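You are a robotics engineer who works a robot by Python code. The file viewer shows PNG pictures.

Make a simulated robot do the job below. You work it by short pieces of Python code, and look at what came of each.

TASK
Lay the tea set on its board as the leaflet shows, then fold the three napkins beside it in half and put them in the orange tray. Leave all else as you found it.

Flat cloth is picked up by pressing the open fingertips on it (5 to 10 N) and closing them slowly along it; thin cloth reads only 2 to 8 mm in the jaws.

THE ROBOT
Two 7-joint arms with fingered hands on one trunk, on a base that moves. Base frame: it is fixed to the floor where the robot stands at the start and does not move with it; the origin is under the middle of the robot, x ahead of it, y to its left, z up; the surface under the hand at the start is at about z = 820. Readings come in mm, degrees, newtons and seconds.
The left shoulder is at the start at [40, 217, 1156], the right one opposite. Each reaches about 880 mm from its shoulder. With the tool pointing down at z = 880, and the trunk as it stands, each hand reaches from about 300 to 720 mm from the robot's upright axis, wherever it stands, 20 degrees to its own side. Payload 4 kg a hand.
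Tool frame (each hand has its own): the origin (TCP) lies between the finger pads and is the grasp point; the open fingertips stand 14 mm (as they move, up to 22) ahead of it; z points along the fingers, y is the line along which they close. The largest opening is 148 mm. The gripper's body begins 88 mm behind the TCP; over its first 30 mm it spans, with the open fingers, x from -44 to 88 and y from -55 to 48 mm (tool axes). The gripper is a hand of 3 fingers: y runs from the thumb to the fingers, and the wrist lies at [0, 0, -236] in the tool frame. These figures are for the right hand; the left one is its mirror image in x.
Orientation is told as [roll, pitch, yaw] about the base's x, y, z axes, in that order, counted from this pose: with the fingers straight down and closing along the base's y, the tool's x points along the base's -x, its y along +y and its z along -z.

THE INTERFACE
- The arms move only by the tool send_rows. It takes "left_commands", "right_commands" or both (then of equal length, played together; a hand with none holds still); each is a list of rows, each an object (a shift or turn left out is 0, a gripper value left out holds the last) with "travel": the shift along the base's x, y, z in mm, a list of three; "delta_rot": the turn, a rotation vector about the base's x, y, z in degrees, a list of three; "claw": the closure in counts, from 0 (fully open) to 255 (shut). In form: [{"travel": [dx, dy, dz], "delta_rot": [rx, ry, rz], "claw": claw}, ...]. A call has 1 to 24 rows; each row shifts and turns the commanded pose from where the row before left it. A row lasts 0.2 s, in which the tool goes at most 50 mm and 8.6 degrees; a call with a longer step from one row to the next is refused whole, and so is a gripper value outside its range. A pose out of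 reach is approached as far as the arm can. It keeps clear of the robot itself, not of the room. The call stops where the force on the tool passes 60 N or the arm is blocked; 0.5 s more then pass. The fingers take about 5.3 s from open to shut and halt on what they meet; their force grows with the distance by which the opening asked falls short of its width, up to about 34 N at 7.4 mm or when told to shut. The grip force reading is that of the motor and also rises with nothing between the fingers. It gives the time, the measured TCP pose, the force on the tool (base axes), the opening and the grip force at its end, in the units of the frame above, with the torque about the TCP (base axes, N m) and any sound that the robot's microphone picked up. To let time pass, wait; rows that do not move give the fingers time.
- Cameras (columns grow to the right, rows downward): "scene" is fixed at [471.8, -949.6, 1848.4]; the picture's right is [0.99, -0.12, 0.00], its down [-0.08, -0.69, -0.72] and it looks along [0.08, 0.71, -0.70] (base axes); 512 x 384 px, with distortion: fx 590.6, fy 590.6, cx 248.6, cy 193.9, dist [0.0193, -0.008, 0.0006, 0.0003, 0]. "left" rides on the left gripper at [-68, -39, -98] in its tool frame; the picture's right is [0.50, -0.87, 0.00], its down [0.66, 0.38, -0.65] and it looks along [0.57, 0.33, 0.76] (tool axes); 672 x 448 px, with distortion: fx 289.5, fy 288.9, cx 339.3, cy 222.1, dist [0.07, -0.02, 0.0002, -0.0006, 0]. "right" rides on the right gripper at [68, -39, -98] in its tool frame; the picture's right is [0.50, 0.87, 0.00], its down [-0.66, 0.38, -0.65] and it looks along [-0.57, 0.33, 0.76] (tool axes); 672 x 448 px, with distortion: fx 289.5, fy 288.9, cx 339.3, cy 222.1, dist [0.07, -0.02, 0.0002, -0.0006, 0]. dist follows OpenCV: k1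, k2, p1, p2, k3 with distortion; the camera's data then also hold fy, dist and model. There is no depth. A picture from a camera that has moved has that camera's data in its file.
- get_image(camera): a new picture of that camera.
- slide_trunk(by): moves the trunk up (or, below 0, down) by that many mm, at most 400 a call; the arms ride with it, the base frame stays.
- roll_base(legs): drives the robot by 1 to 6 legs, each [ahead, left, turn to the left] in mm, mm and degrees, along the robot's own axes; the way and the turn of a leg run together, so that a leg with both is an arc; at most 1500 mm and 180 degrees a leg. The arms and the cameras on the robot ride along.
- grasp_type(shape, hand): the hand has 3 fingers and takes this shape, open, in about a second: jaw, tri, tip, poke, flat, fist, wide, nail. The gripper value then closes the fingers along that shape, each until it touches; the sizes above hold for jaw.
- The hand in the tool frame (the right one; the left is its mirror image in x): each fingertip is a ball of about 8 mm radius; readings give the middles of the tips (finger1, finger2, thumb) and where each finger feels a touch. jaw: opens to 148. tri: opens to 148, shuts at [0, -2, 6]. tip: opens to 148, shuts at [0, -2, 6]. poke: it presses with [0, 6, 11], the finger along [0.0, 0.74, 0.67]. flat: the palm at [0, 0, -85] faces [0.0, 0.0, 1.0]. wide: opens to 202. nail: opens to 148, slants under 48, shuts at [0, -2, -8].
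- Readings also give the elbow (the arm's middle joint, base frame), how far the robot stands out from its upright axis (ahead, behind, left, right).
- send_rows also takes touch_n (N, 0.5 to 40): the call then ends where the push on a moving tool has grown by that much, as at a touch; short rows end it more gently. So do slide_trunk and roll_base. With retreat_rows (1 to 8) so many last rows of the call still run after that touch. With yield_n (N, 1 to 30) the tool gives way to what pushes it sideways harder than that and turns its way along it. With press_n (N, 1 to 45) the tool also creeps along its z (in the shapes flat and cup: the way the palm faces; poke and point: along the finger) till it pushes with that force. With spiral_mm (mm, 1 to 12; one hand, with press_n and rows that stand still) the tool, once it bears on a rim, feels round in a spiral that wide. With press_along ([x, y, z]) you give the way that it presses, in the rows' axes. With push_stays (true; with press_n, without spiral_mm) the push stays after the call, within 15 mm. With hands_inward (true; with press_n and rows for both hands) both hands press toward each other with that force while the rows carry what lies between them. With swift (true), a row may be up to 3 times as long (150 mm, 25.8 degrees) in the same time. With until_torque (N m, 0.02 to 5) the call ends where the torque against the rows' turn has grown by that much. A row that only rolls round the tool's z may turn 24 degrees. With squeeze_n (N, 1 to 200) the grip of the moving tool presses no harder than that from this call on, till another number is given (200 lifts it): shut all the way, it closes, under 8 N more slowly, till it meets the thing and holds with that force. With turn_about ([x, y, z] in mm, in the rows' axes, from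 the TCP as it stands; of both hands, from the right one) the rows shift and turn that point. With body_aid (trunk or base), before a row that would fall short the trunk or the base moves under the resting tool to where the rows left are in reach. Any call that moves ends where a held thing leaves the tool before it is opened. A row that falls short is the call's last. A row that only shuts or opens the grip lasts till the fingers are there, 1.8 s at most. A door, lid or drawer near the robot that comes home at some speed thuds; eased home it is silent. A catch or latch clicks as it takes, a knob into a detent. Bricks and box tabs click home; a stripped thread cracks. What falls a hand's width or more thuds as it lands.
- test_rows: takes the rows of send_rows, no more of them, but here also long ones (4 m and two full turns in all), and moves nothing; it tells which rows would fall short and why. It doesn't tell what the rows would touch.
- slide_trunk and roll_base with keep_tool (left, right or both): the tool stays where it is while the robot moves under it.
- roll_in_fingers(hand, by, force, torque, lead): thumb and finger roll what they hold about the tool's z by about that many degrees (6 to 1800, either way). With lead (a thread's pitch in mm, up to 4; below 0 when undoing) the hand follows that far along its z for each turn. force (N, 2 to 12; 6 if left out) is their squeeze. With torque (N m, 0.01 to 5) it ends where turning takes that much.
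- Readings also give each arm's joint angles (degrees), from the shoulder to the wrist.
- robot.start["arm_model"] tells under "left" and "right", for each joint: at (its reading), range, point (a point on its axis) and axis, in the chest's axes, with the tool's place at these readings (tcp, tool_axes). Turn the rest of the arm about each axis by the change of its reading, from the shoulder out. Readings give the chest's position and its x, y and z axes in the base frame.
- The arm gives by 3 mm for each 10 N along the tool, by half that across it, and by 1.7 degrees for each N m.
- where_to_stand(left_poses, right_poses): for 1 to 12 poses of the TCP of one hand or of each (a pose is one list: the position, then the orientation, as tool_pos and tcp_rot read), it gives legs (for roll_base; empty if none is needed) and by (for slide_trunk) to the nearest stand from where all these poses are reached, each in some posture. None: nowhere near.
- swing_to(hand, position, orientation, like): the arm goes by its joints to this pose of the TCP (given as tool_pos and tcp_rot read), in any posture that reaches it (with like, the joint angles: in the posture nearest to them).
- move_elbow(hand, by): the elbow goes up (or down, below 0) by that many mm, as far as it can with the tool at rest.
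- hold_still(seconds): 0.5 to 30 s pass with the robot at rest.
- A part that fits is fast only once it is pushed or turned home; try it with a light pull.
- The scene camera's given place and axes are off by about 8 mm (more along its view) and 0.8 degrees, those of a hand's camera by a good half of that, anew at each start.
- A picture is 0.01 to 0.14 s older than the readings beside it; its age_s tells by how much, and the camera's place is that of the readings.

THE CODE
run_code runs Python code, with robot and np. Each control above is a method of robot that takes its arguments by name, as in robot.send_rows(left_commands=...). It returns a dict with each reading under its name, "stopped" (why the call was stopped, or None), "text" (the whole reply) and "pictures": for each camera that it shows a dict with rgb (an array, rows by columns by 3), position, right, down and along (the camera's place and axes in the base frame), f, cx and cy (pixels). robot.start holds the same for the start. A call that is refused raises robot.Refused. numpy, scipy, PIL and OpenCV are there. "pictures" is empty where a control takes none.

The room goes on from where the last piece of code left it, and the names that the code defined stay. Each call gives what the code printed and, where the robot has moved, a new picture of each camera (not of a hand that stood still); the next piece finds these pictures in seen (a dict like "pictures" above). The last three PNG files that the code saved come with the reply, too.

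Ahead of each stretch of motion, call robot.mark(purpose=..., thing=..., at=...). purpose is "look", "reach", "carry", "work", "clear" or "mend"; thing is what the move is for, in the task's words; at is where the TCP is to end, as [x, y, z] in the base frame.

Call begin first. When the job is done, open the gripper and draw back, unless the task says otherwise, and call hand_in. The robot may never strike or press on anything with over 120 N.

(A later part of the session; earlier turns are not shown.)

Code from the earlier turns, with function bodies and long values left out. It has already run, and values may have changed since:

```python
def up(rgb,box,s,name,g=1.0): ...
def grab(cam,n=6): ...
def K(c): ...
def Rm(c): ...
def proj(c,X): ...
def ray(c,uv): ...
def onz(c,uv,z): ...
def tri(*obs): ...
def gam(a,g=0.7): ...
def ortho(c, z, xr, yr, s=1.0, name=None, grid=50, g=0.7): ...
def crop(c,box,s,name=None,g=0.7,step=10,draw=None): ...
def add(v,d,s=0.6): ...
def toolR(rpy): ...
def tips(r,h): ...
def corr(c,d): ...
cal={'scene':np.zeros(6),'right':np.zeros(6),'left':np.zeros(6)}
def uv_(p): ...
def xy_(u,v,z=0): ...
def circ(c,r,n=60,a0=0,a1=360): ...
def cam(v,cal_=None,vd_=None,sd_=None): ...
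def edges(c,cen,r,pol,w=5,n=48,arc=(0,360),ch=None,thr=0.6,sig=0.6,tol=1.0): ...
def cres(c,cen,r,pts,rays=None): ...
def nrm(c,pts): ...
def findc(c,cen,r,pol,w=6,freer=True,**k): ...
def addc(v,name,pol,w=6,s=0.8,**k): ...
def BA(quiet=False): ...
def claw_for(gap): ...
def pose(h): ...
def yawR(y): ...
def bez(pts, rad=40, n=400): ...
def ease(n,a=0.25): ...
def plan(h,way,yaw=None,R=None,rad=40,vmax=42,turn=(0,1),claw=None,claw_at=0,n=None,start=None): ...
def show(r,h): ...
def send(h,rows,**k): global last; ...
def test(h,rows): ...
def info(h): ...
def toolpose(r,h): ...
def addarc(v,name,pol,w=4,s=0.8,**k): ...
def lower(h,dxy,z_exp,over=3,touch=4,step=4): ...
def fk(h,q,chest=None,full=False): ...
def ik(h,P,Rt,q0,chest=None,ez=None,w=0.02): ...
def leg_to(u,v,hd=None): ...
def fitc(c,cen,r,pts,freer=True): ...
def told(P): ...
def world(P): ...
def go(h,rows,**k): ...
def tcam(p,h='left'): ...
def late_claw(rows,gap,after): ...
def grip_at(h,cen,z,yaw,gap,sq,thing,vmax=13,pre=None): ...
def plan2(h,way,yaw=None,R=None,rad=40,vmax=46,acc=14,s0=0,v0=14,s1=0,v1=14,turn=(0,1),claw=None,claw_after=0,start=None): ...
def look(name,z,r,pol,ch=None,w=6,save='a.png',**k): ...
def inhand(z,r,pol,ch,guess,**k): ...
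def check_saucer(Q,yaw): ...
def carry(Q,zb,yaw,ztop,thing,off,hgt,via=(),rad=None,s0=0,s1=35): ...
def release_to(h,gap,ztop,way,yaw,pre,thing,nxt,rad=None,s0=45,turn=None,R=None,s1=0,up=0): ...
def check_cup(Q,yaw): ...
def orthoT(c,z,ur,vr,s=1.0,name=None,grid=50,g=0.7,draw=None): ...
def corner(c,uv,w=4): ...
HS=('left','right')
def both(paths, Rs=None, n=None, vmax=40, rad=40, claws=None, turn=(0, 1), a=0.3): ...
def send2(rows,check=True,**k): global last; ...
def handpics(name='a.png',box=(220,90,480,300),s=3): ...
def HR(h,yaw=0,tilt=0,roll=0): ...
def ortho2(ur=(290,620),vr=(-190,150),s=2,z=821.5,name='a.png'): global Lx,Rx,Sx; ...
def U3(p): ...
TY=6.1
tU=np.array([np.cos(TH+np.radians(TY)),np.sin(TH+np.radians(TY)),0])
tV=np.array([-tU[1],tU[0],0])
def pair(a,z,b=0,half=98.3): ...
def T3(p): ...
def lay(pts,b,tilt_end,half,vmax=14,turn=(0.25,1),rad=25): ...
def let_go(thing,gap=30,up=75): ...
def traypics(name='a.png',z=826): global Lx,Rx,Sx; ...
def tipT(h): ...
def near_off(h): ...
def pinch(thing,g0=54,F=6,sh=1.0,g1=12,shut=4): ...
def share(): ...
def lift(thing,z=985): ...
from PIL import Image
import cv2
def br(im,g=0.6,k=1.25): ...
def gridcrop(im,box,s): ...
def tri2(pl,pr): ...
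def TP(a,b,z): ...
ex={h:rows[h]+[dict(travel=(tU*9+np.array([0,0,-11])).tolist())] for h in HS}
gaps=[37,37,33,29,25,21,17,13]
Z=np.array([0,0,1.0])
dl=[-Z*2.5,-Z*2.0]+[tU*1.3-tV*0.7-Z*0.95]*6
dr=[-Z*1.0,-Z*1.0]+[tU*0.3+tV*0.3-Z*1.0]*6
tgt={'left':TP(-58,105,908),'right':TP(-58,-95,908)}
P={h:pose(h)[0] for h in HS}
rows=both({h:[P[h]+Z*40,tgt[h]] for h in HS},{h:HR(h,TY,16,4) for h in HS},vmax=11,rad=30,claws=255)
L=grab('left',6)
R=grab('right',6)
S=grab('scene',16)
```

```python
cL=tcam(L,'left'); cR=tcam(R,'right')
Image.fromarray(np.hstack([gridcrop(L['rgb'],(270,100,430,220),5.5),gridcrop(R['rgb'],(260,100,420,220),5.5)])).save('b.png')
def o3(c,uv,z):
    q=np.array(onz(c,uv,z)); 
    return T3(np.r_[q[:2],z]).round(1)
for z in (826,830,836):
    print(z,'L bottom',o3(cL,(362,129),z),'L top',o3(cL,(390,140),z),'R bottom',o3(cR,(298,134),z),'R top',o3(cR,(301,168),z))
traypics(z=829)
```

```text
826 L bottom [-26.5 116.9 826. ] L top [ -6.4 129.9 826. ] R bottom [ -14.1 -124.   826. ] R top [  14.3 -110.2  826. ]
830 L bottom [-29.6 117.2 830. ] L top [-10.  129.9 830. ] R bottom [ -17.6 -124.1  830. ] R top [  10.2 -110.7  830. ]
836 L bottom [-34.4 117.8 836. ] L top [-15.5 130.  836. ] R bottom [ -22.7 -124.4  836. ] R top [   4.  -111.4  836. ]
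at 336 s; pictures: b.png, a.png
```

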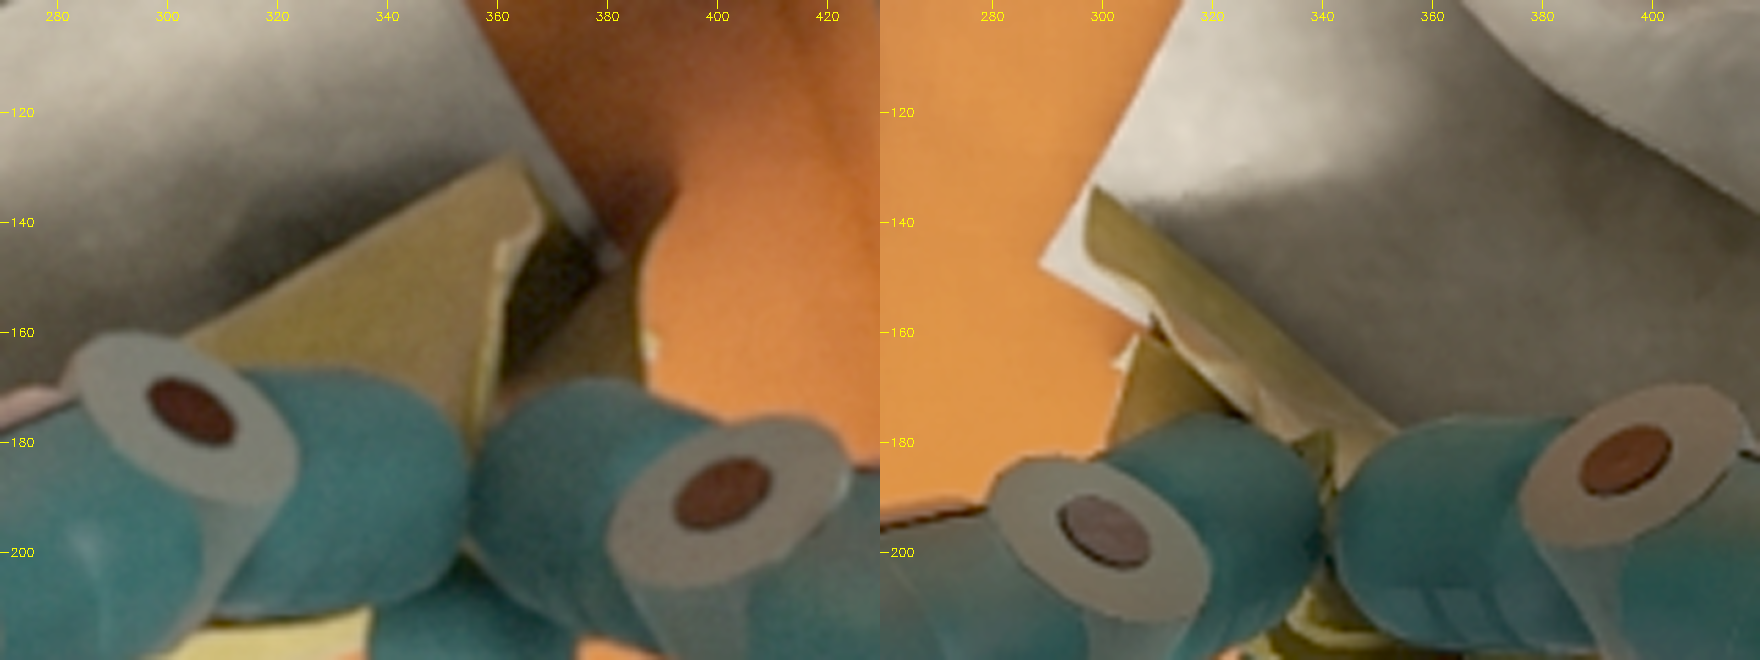

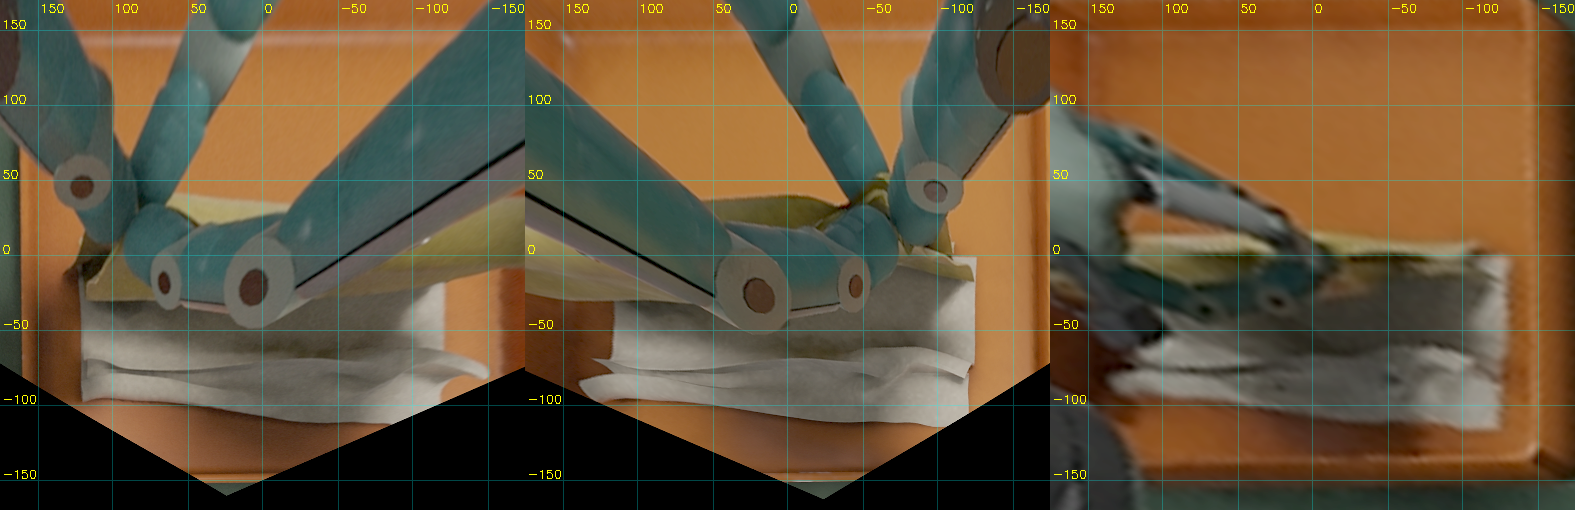

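```python
cS=corr(S,cal['scene'])
for px in [(266,18),(300,60),(340,110)]:
    print(px,o3(cS,px,820.5))
half=100.5; b0=4
for a,z,tl in [(150,950,55),(160,950,60),(170,950,65),(160,940,60),(170,940,70)]:
    t=pair(a,z,b0,half)
    rows=both({h:[t[h]] for h in HS},{h:HR(h,TY,tl,4) for h in HS},vmax=40,claws=255)
    print(a,z,tl,len(rows['left']),robot.test_rows(left_commands=rows['left'],right_commands=rows['right'])['text'].split('\n')[0][:260])
```

```text
(266, 18) [224.4 238.7 820.5]
(300, 60) [182.7 -49.3 820.5]
(340, 110) [ 140.8 -328.9  820.5]
150 950 55 7 left hand would fall short: row 6, 7 (row 6: the arm is stretched; short by 10.0 mm and 2.0 degrees; no clear posture reaches the last pose from here; it does with the base 100.0 mm ahead and 0.0 to the left; with body_aid the robot looks for a place from whic
160 950 60 8 left hand would fall short: row 7, 8 (row 7: the arm is stretched; short by 13.0 mm and 2.0 degrees; no clear posture reaches the last pose from here; it does with the base 100.0 mm ahead and 0.0 to the left; with body_aid the robot looks for a place from whic
170 950 65 8 left hand would fall short: row 7, 8 (row 7: the arm is stretched; short by 15.0 mm and 3.0 degrees; no clear posture reaches the last pose from here; it does with the base 100.0 mm ahead and 0.0 to the left; with body_aid the robot looks for a place from whic
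160 940 60 7 left hand would fall short: row 6, 7 (row 6: the arm is stretched; short by 12.0 mm and 2.0 degrees; no clear posture reaches the last pose from here; it does with the base 100.0 mm ahead and 0.0 to the left; with body_aid the robot looks for a place from whic
170 940 70 9 left hand would fall short: row 8, 9 (row 8: the arm is stretched; short by 13.0 mm and 3.0 degrees; no clear posture reaches the last pose from here; it does with the base 100.0 mm ahead and 0.0 to the left; with body_aid the robot looks for a place from whic
at 336 s; pictures: scene
```

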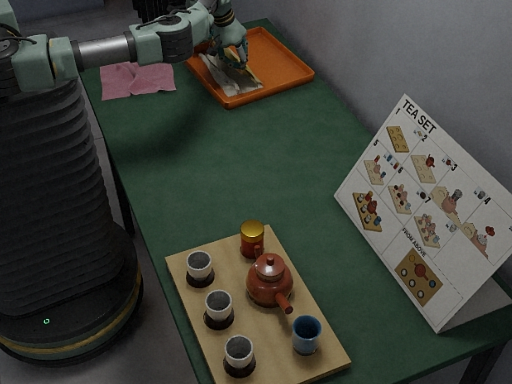

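```python
half=100.5; b0=2
robot.mark(purpose='mend',thing='yellow napkin',at=pair(122,955,b0,half)['right'].round(1).tolist())
pts=[(-50,972),(100,968),(122,955)]
rows=both({h:[pair(a,z,b0,half)[h] for a,z in pts] for h in HS},{h:HR(h,TY,52,4) for h in HS},vmax=24,rad=40,claws=255,turn=(0.1,0.9))
send2(rows)
print([ (h,T3(pose(h)[0]).round(1)) for h in HS])
S=grab('scene',16)
Image.fromarray(cv2.resize(br(S['rgb'],0.8)[0:110,185:325],None,fx=8,fy=8,interpolation=cv2.INTER_LANCZOS4)).save('c.png')
```

```text
t 339.0 stop None rows 12
   left [883.5 554.4] 954.5 [-4.2, 51.9, -157.0] F [-0.4, -0.6, -2.3] gap 11.2 grip 11.2 touch None q [86, 1, -94, 30, -143, 53, 127]
   right [905.5 355.9] 954.2 [-3.6, -52.1, 22.8] F [-0.2, 0.2, -0.5] gap 13.3 grip 11.8 touch None q [86, 0, -92, 27, -141, 50, 123]
[('left', array([125. , 101.7, 954.5])), ('right', array([125.8, -98. , 954.2]))]
at 340 s; pictures: scene, right, left, c.png
```

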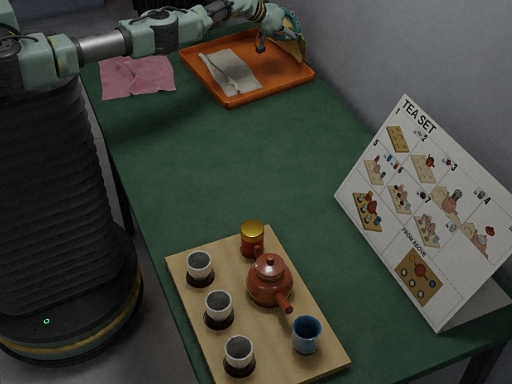

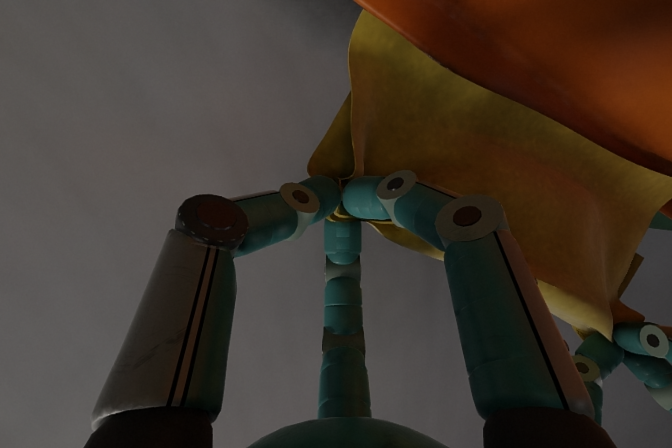

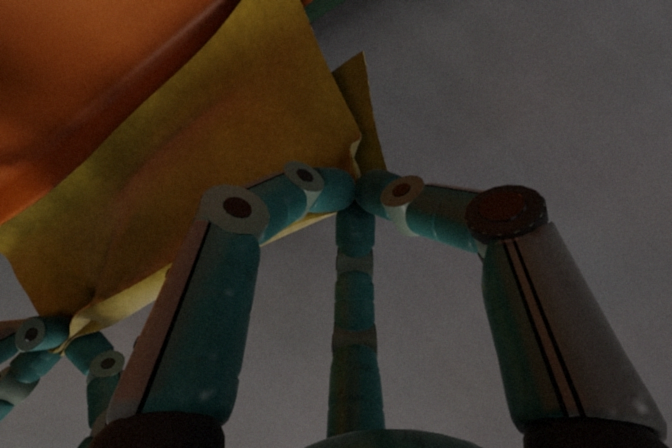

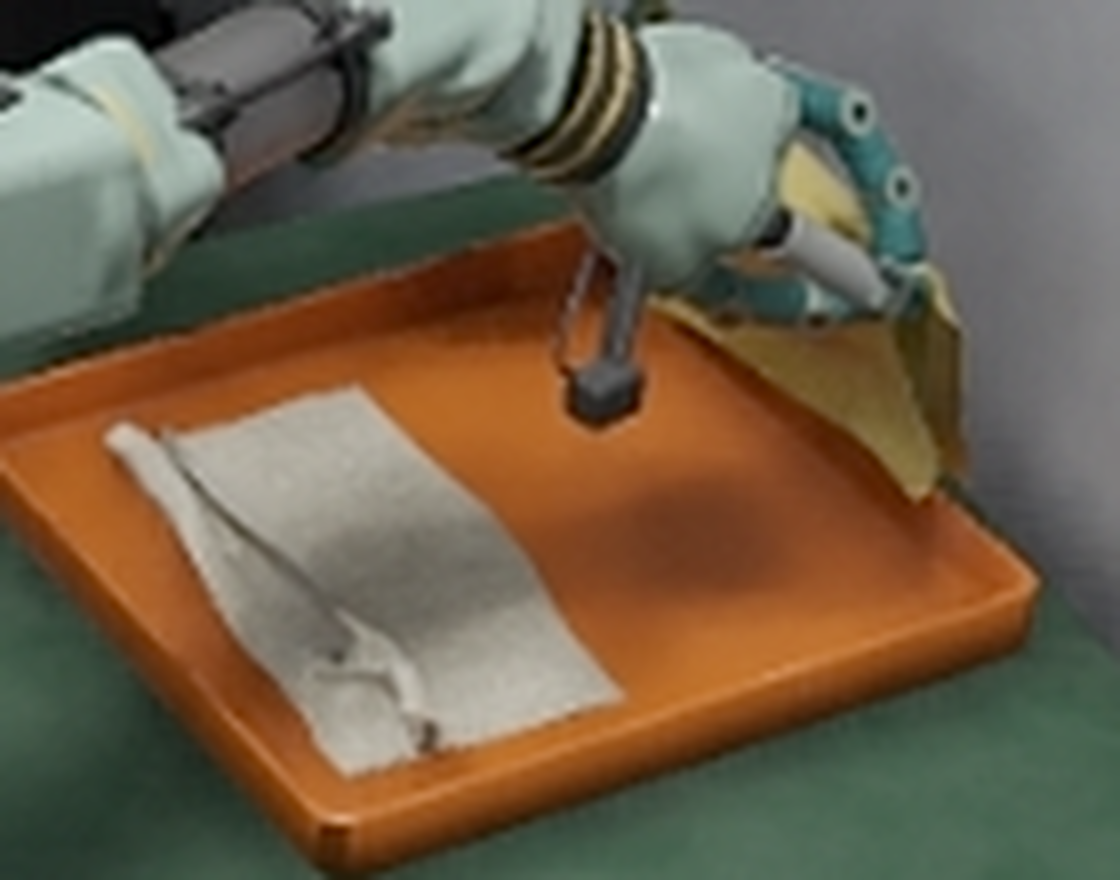

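```python
L=grab('left',6); R=grab('right',6); cL=tcam(L,'left'); cR=tcam(R,'right'); cS=corr(S,cal['scene'])
def tri3(c1,p1,c2,p2):
    o1=np.array(c1['position']);o2=np.array(c2['position'])
    q1=np.r_[np.array(onz(c1,p1,700))[:2],700] ; q2=np.r_[np.array(onz(c2,p2,700))[:2],700]
    d1=q1-o1;d2=q2-o2
    t=np.linalg.lstsq(np.c_[d1,-d2],o2-o1,rcond=None)[0]
    a=o1+t[0]*d1;b=o2+t[1]*d2
    return np.round(T3((a+b)/2),1),round(np.linalg.norm(a-b),1)
print('near R corner',tri3(cR,(363,9),cS,(185+920/8-0.5,500/8-0.5)))
print('near L corner',tri3(cR,(672,178),cS,(185+648/8-0.5,298/8-0.5)))
print('far L corner',tri3(cL,(363,51),cR,(644,257)))
Image.fromarray(np.hstack([br(L['rgb'])[::-1,::-1],br(R['rgb'])[::-1,::-1]])).resize((1920,640),Image.BICUBIC).save('b.png')
```

```text
near R corner (array([ 128.9, -125.9,  872.1]), 0.6)
near L corner (array([150.3, 116.9, 829. ]), 2.3)
far L corner (array([154.2, 132.6, 885.8]), 1.6)
at 340 s; pictures: b.png
```

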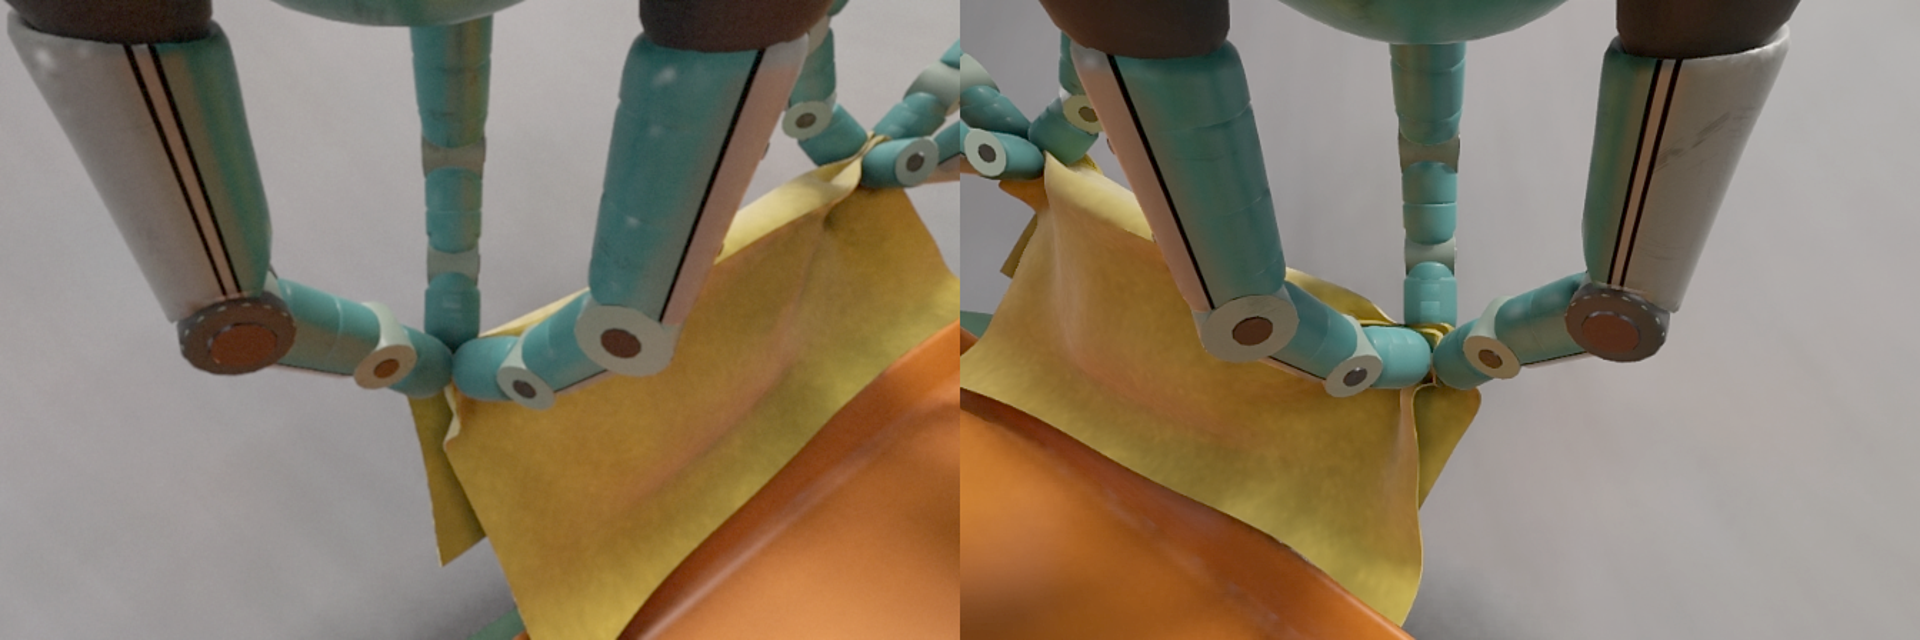

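```python
def ymask(im):
    im=np.asarray(im).astype(float); r,g,b=im[...,0],im[...,1],im[...,2]
    return ((g>0.62*r)&(b<0.55*g)&(r>g*0.95)&(r>25)).astype(np.uint8)
mL=cv2.morphologyEx(ymask(L['rgb']),cv2.MORPH_OPEN,np.ones((3,3))); mR=cv2.morphologyEx(ymask(R['rgb']),cv2.MORPH_OPEN,np.ones((3,3)))
# lower edge = topmost mask pixel per column
eR=np.array([(x,np.argmax(mR[:,x])) for x in range(366,670,4) if mR[:,x].any()],float)
eL=np.array([(x,np.argmax(mL[:,x])) for x in range(2,240,1) if mL[:,x].any()],float)
for p in eR[::6]:
    best=min(((tri3(cL,tuple(q),cR,tuple(p)),tuple(q)) for q in eL),key=lambda t:t[0][1])
    print(p,best)
ax=np.array([-65.9,373.2]); o=np.array(cS['position'])
for px in [(88,105),(97,135),(103,170),(108,205),(113,235)]:
    q=np.r_[np.array(onz(cS,px,0))[:2],0]; d=q-o
    t=np.dot(ax-o[:2],d[:2])/np.dot(d[:2],d[:2]); c=o+t*d
    print(px,'radius',np.linalg.norm(c[:2]-ax).round(),'z',c[2].round(), uv_(c).round())
for px in [(90,100),(110,150),(130,195)]: print('table edge',uv_(np.r_[np.array(onz(cS,px,820.5))[:2],820]).round())
Image.fromarray(cv2.resize(br(S['rgb'],0.5)[60:300,20:200],None,fx=4,fy=4,interpolation=cv2.INTER_CUBIC)).save('c.png')
```

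```text
[366.  11.] ((array([ 153.1, -122.9,  855.1]), 0.1), (22.0, 212.0))
[390.  28.] ((array([ 139.5, -110.3,  864.4]), 0.0), (12.0, 218.0))
[414.  46.] ((array([128. , -98.9, 872.6]), 0.0), (3.0, 224.0))
[438.  62.] ((array([144.2, -79.3, 860.5]), 0.1), (49.0, 192.0))
[462.  77.] ((array([141.4, -64.7, 861.5]), 0.0), (59.0, 183.0))
[486.  89.] ((array([145.8, -46.3, 855.9]), 0.0), (83.0, 162.0))
[510. 100.] ((array([146.6, -28.9, 852.5]), 0.1), (101.0, 144.0))
[534. 111.] ((array([148. ,  -9.9, 848.4]), 0.1), (122.0, 123.0))
[558. 123.] ((array([149.5,  10.8, 844.5]), 0.0), (146.0, 100.0))
[582. 136.] ((array([152.3,  34.6, 840.1]), 0.0), (176.0, 73.0))
[606. 150.] ((array([148.8,  52.8, 841.1]), 0.1), (196.0, 54.0))
[630. 162.] ((array([145.6,  70.9, 841. ]), 0.2), (217.0, 31.0))
[654. 171.] ((array([142.6,  88.4, 839. ]), 0.4), (238.0, 3.0))
(88, 105) radius 231.0 z 875.0 [277. 359.]
(97, 135) radius 236.0 z 768.0 [282. 358.]
(103, 170) radius 229.0 z 633.0 [275. 359.]
(108, 205) radius 219.0 z 481.0 [265. 362.]
(113, 235) radius 211.0 z 337.0 [258. 363.]
table edge [294. 459.]
table edge [295. 214.]
table edge [300.  26.]
at 340 s; pictures: c.png
```

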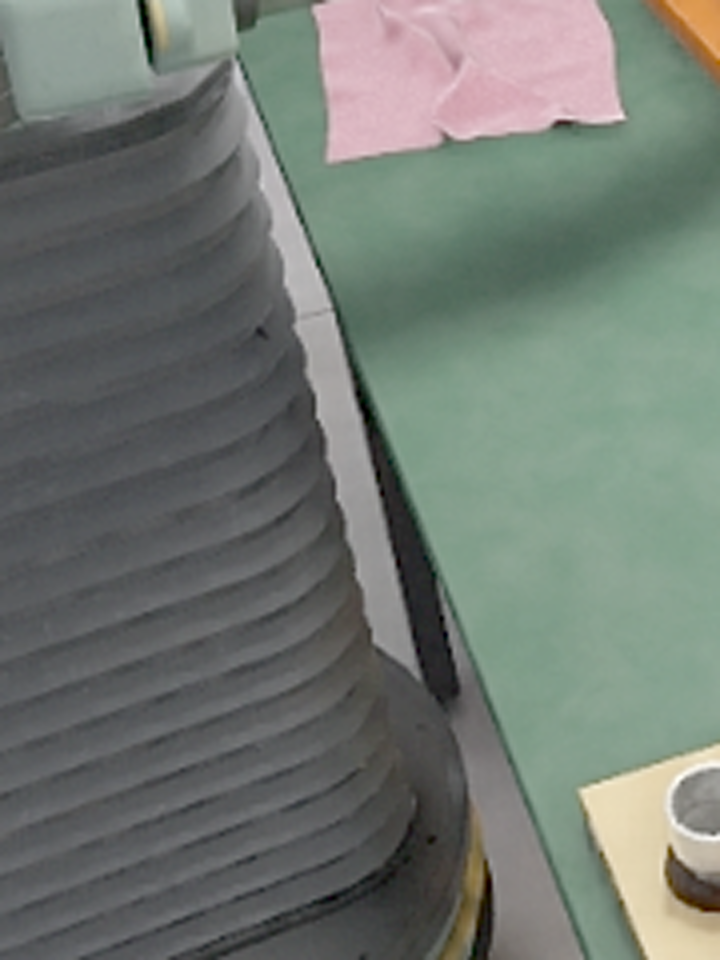

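```python
half=102; b0=2
robot.mark(purpose='mend',thing='yellow napkin',at=pair(20,898,b0,half)['right'].round(1).tolist())
pts=[(75,932),(20,898)]
rows=both({h:[pair(a,z,b0,half)[h] for a,z in pts] for h in HS},{h:HR(h,TY,36,4) for h in HS},vmax=20,rad=30,claws=255,turn=(0.1,1))
send2(rows)
print([ (h,T3(pose(h)[0]).round(1)) for h in HS])
def views():
    global L,R,S,cL,cR,cS
    L=grab('left',6); R=grab('right',6); S=grab('scene',16); cL=tcam(L,'left'); cR=tcam(R,'right'); cS=corr(S,cal['scene'])
    Image.fromarray(np.hstack([br(L['rgb'])[::-1,::-1],br(R['rgb'])[::-1,::-1]])).resize((1920,640),Image.BICUBIC).save('b.png')
    Image.fromarray(cv2.resize(br(S['rgb'],0.8)[0:110,180:325],None,fx=8,fy=8,interpolation=cv2.INTER_LANCZOS4)).save('c.png')
views()
```

```text
t 341.8 stop None rows 8
   left [776.1 545.7] 898.8 [-3.9, 36.4, -156.8] F [0.2, -0.9, -1.1] gap 11.2 grip 11.2 touch None q [88, 14, -99, 64, -143, 75, 133]
   right [797.7 341.9] 898.5 [-3.8, -36.1, 23.0] F [-0.1, 0.3, -0.2] gap 13.3 grip 11.1 touch None q [87, 14, -98, 64, -142, 73, 130]
[('left', array([ 17.3, 104.5, 898.8])), ('right', array([  17.1, -100.5,  898.5]))]
at 342 s; pictures: scene, right, left, b.png, c.png
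```

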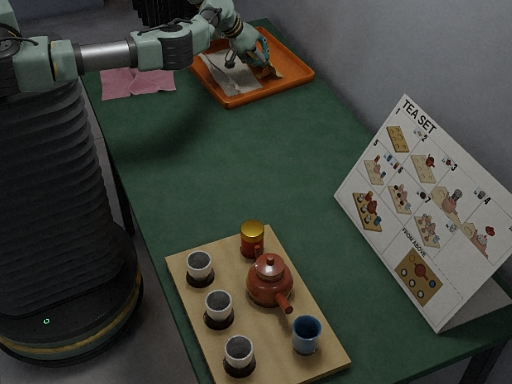

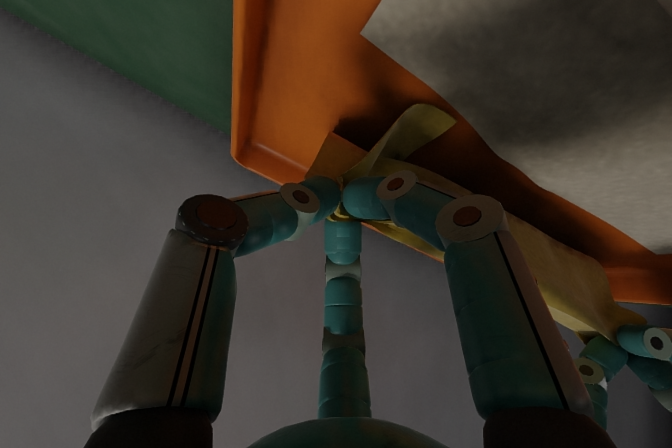

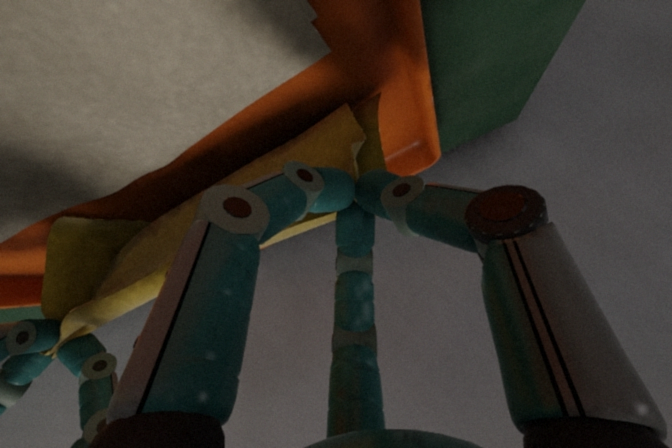

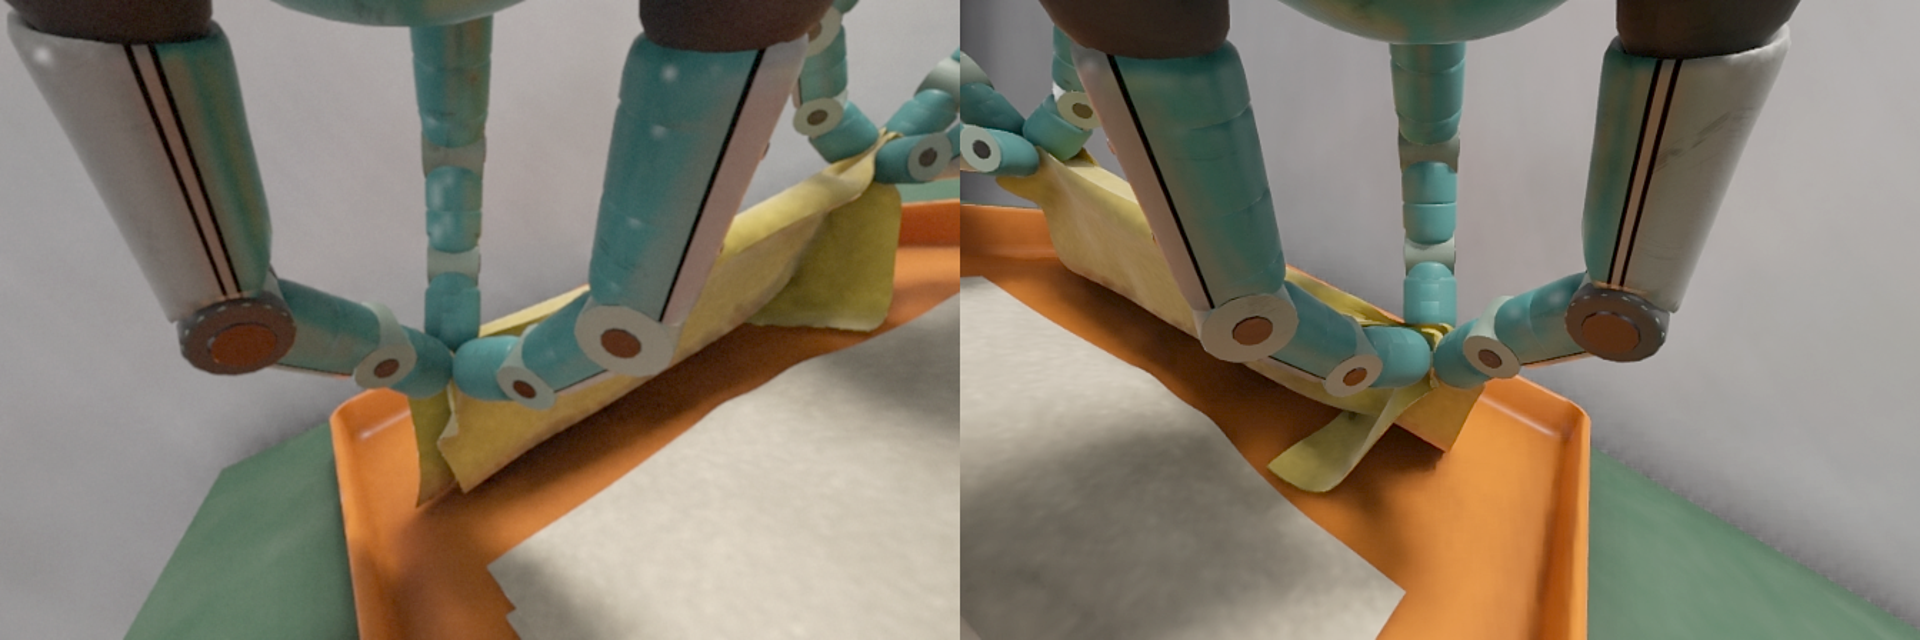

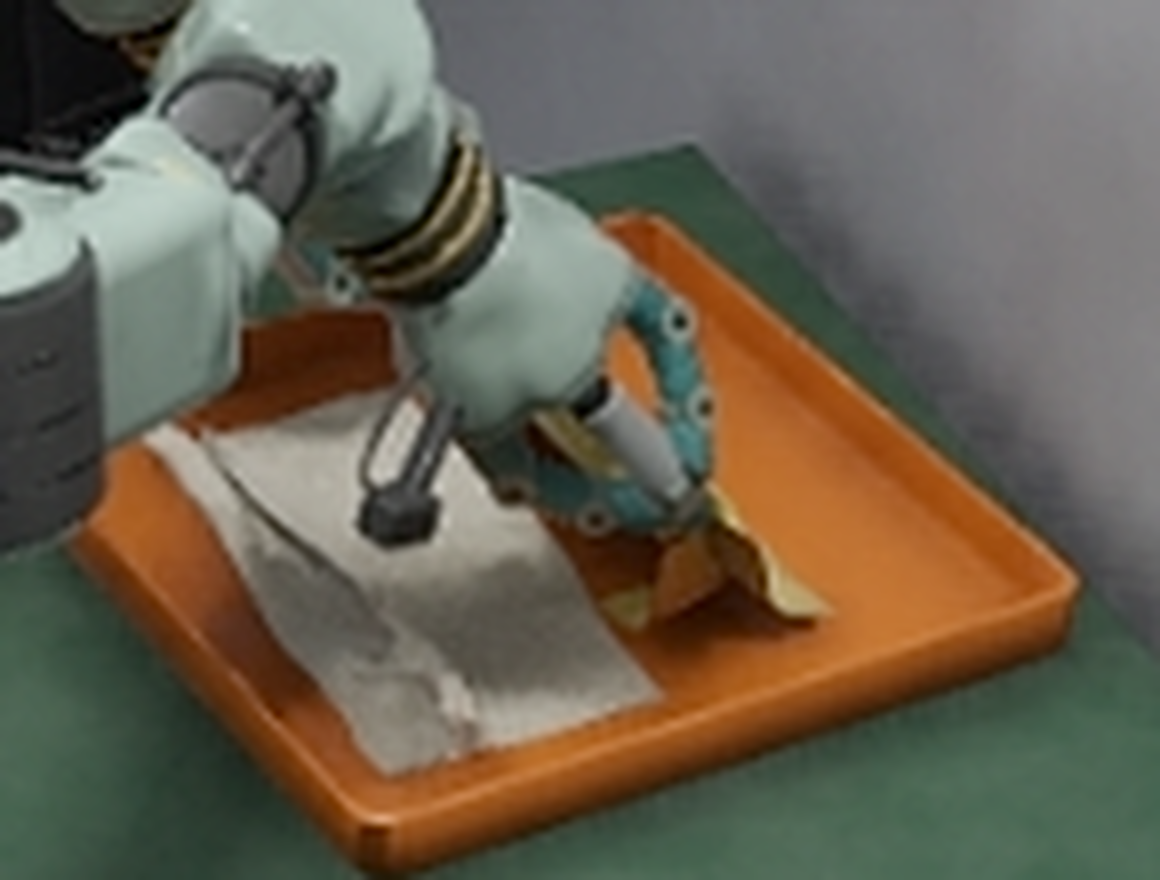

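```python
b0=-12
tgt={'left':TP(78,b0+101,920),'right':TP(78,b0-101,928)}
robot.mark(purpose='mend',thing='yellow napkin',at=tgt['right'].round(1).tolist())
rows=both({'left':[TP(35,100,918),tgt['left']],'right':[TP(35,-103,932),tgt['right']]},{'left':HR('left',TY,56,4),'right':HR('right',TY,56,4)},vmax=16,rad=30,claws=255)
send2(rows)
print([ (h,T3(pose(h)[0]).round(1)) for h in HS])
views()
```

```text
t 343.5 stop None rows 6
   left [837.8 536.5] 920.0 [-3.8, 55.9, -156.6] F [-0.6, -0.6, -2.6] gap 11.2 grip 11.0 touch None q [83, 10, -99, 58, -164, 63, 150]
   right [859.  336.2] 927.8 [-4.8, -55.8, 23.6] F [-0.6, 0.1, -1.0] gap 13.3 grip 11.8 touch None q [84, 14, -98, 61, -162, 60, 147]
[('left', array([ 77.7,  88.8, 920. ])), ('right', array([  77.5, -112.7,  927.8]))]
at 344 s; pictures: scene, right, left, b.png, c.png
```

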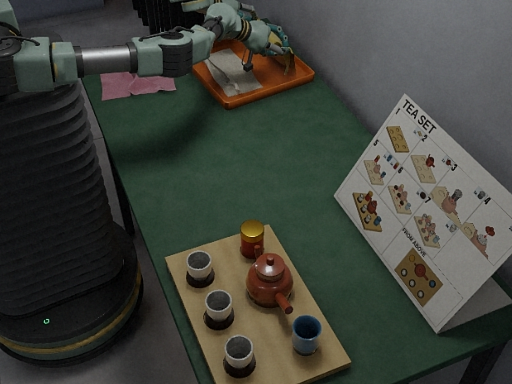

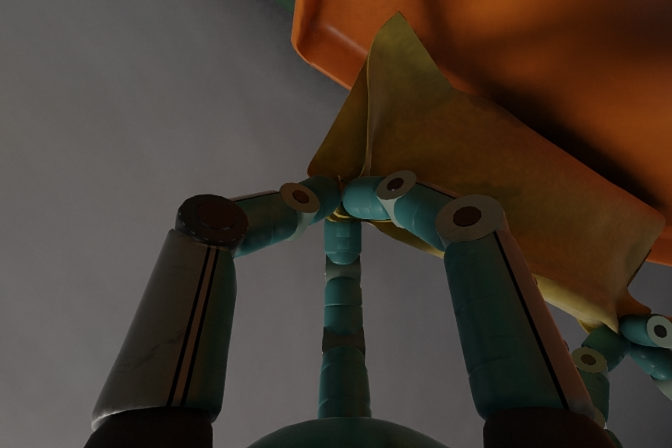

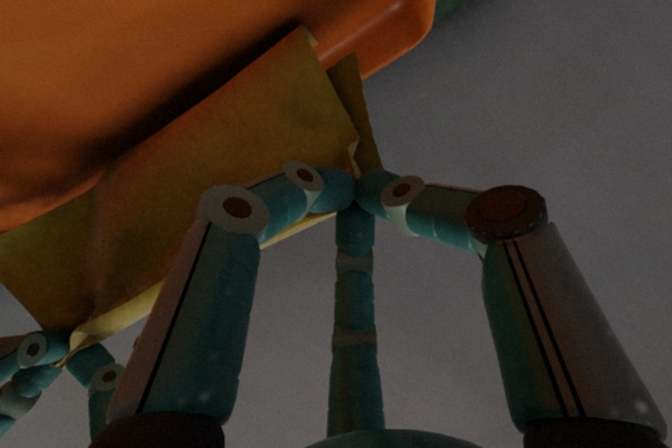

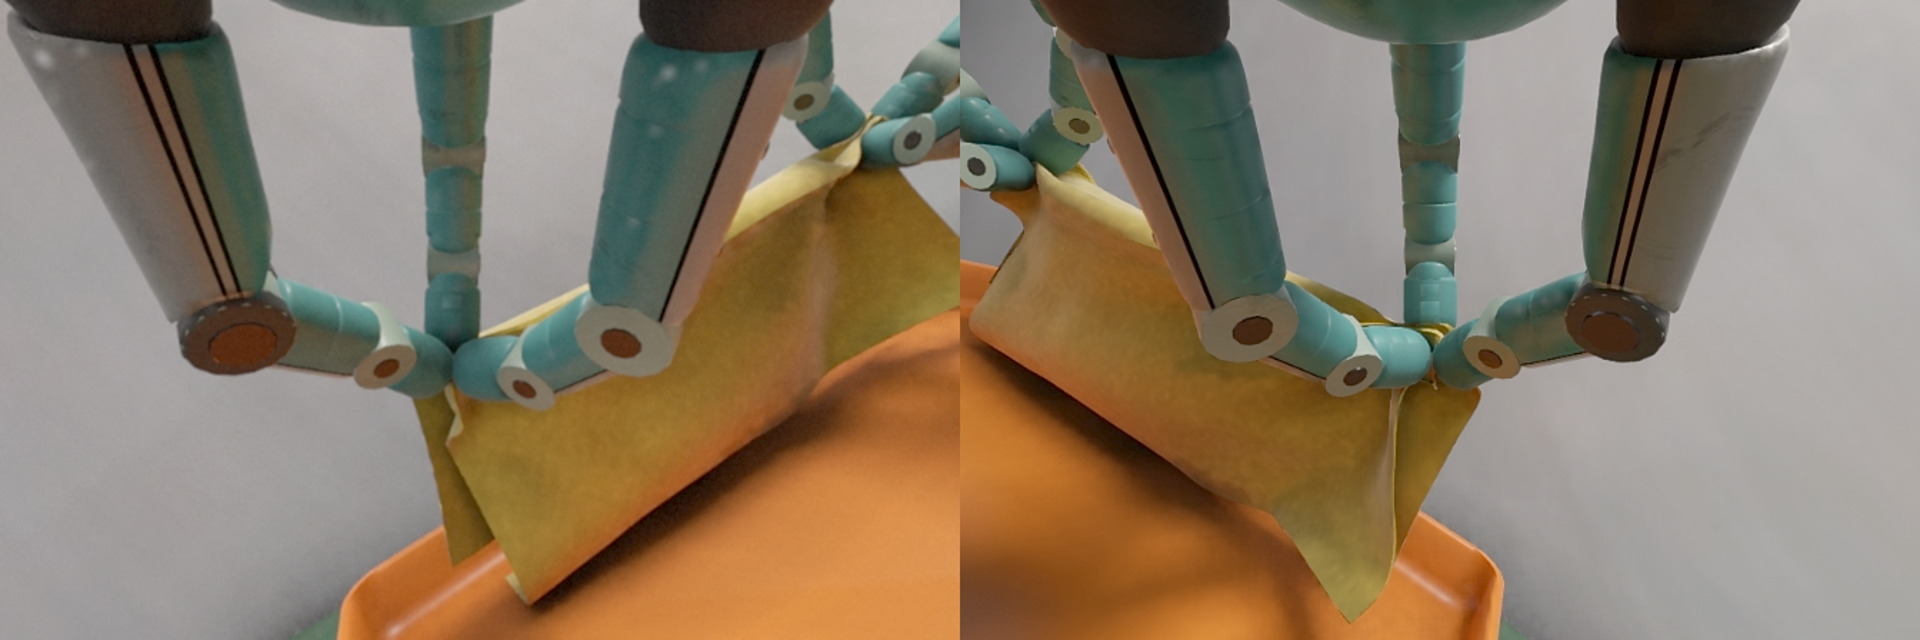

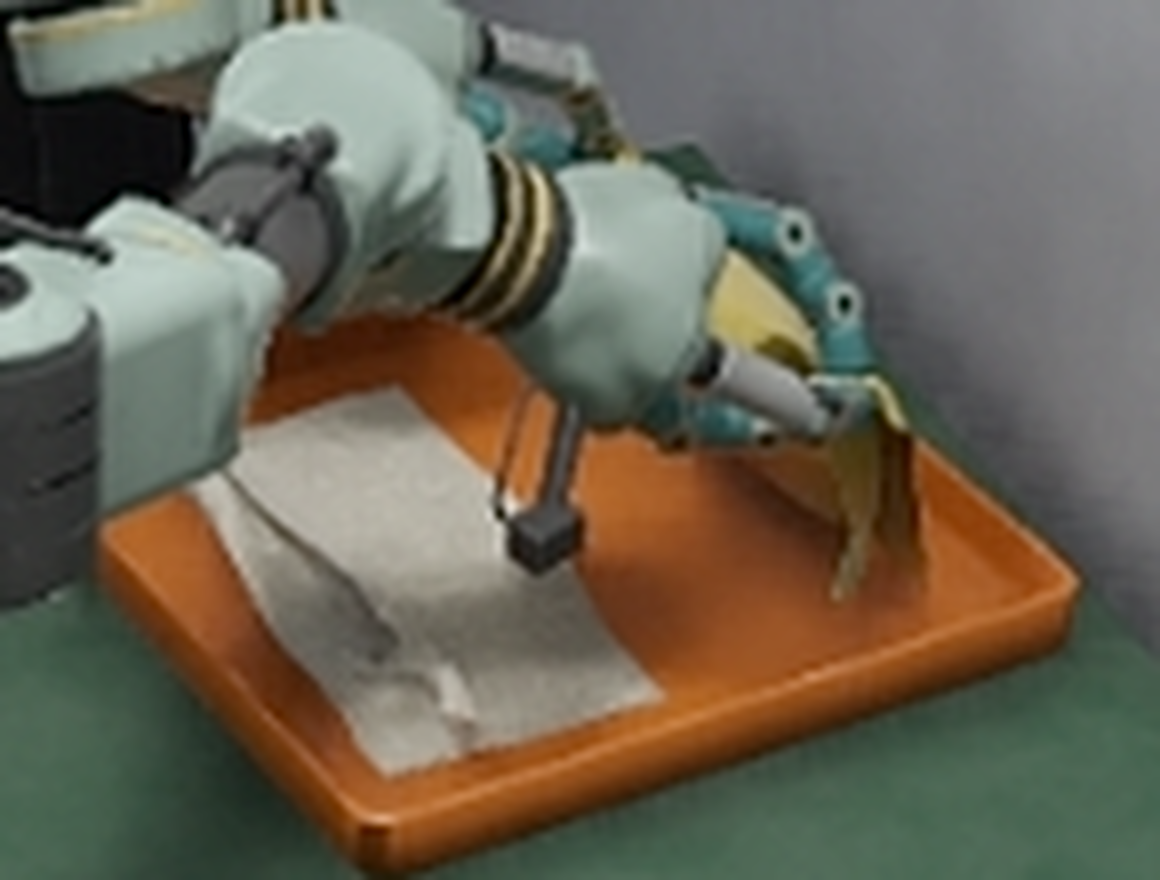

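```python
def sp(x,y): return (180+x/8-0.5,y/8-0.5)
print('near R corner',tri3(cR,(400,11),cS,sp(838,602)))
print('kink',tri3(cR,(456,90),cL,(92,186)))
for z in (825,828): print('near L corner',o3(cL,(318,42),z),'bend',o3(cL,(302,23),z+4))
print('far L corner ray',[o3(cL,(356,51),z) for z in (835,845,850,855)])
```

```text
near R corner (array([  73.8, -129.5,  846.5]), 0.0)
kink (array([115.1, -73.6, 833.6]), 0.6)
near L corner [136.8  99.5 825. ] bend [107.1  98.9 829. ]
near L corner [131.1 100.  828. ] bend [102.1  99.4 832. ]
far L corner ray [array([151., 117., 835.]), array([128. , 116.7, 845. ]), array([116.5, 116.6, 850. ]), array([105. , 116.4, 855. ])]
at 344 s; pictures: none, as the robot has not moved
```

```python
robot.mark(purpose='mend',thing='yellow napkin',at=TP(20,-94,894).round(1).tolist())
pr=[TP(74,-112,904),TP(52,-95,900),TP(20,-94,894)]
pl=[TP(74,90,908),TP(52,107,902),TP(20,108,894)]
rows=both({'left':pl,'right':pr},{h:HR(h,TY,56,4) for h in HS},vmax=10,rad=8,claws=255)
send2(rows)
print([ (h,T3(pose(h)[0]).round(1)) for h in HS])
views()
```

```text
t 347.5 stop None rows 11
   left [779.9 549.2] 894.3 [-4.3, 55.6, -157.1] F [0.2, -0.6, -2.4] gap 11.2 grip 11.0 touch None q [93, 15, -121, 78, -164, 65, 173]
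   right [800.2 348.4] 894.4 [-4.0, -56.1, 23.4] F [0.5, -1.0, -1.2] gap 13.0 grip 11.2 touch None q [92, 15, -120, 78, -165, 63, 173]
[('left', array([ 21.4, 107.5, 894.3])), ('right', array([ 20.3, -94.2, 894.4]))]
at 347 s; pictures: scene, right, left, b.png, c.png
```

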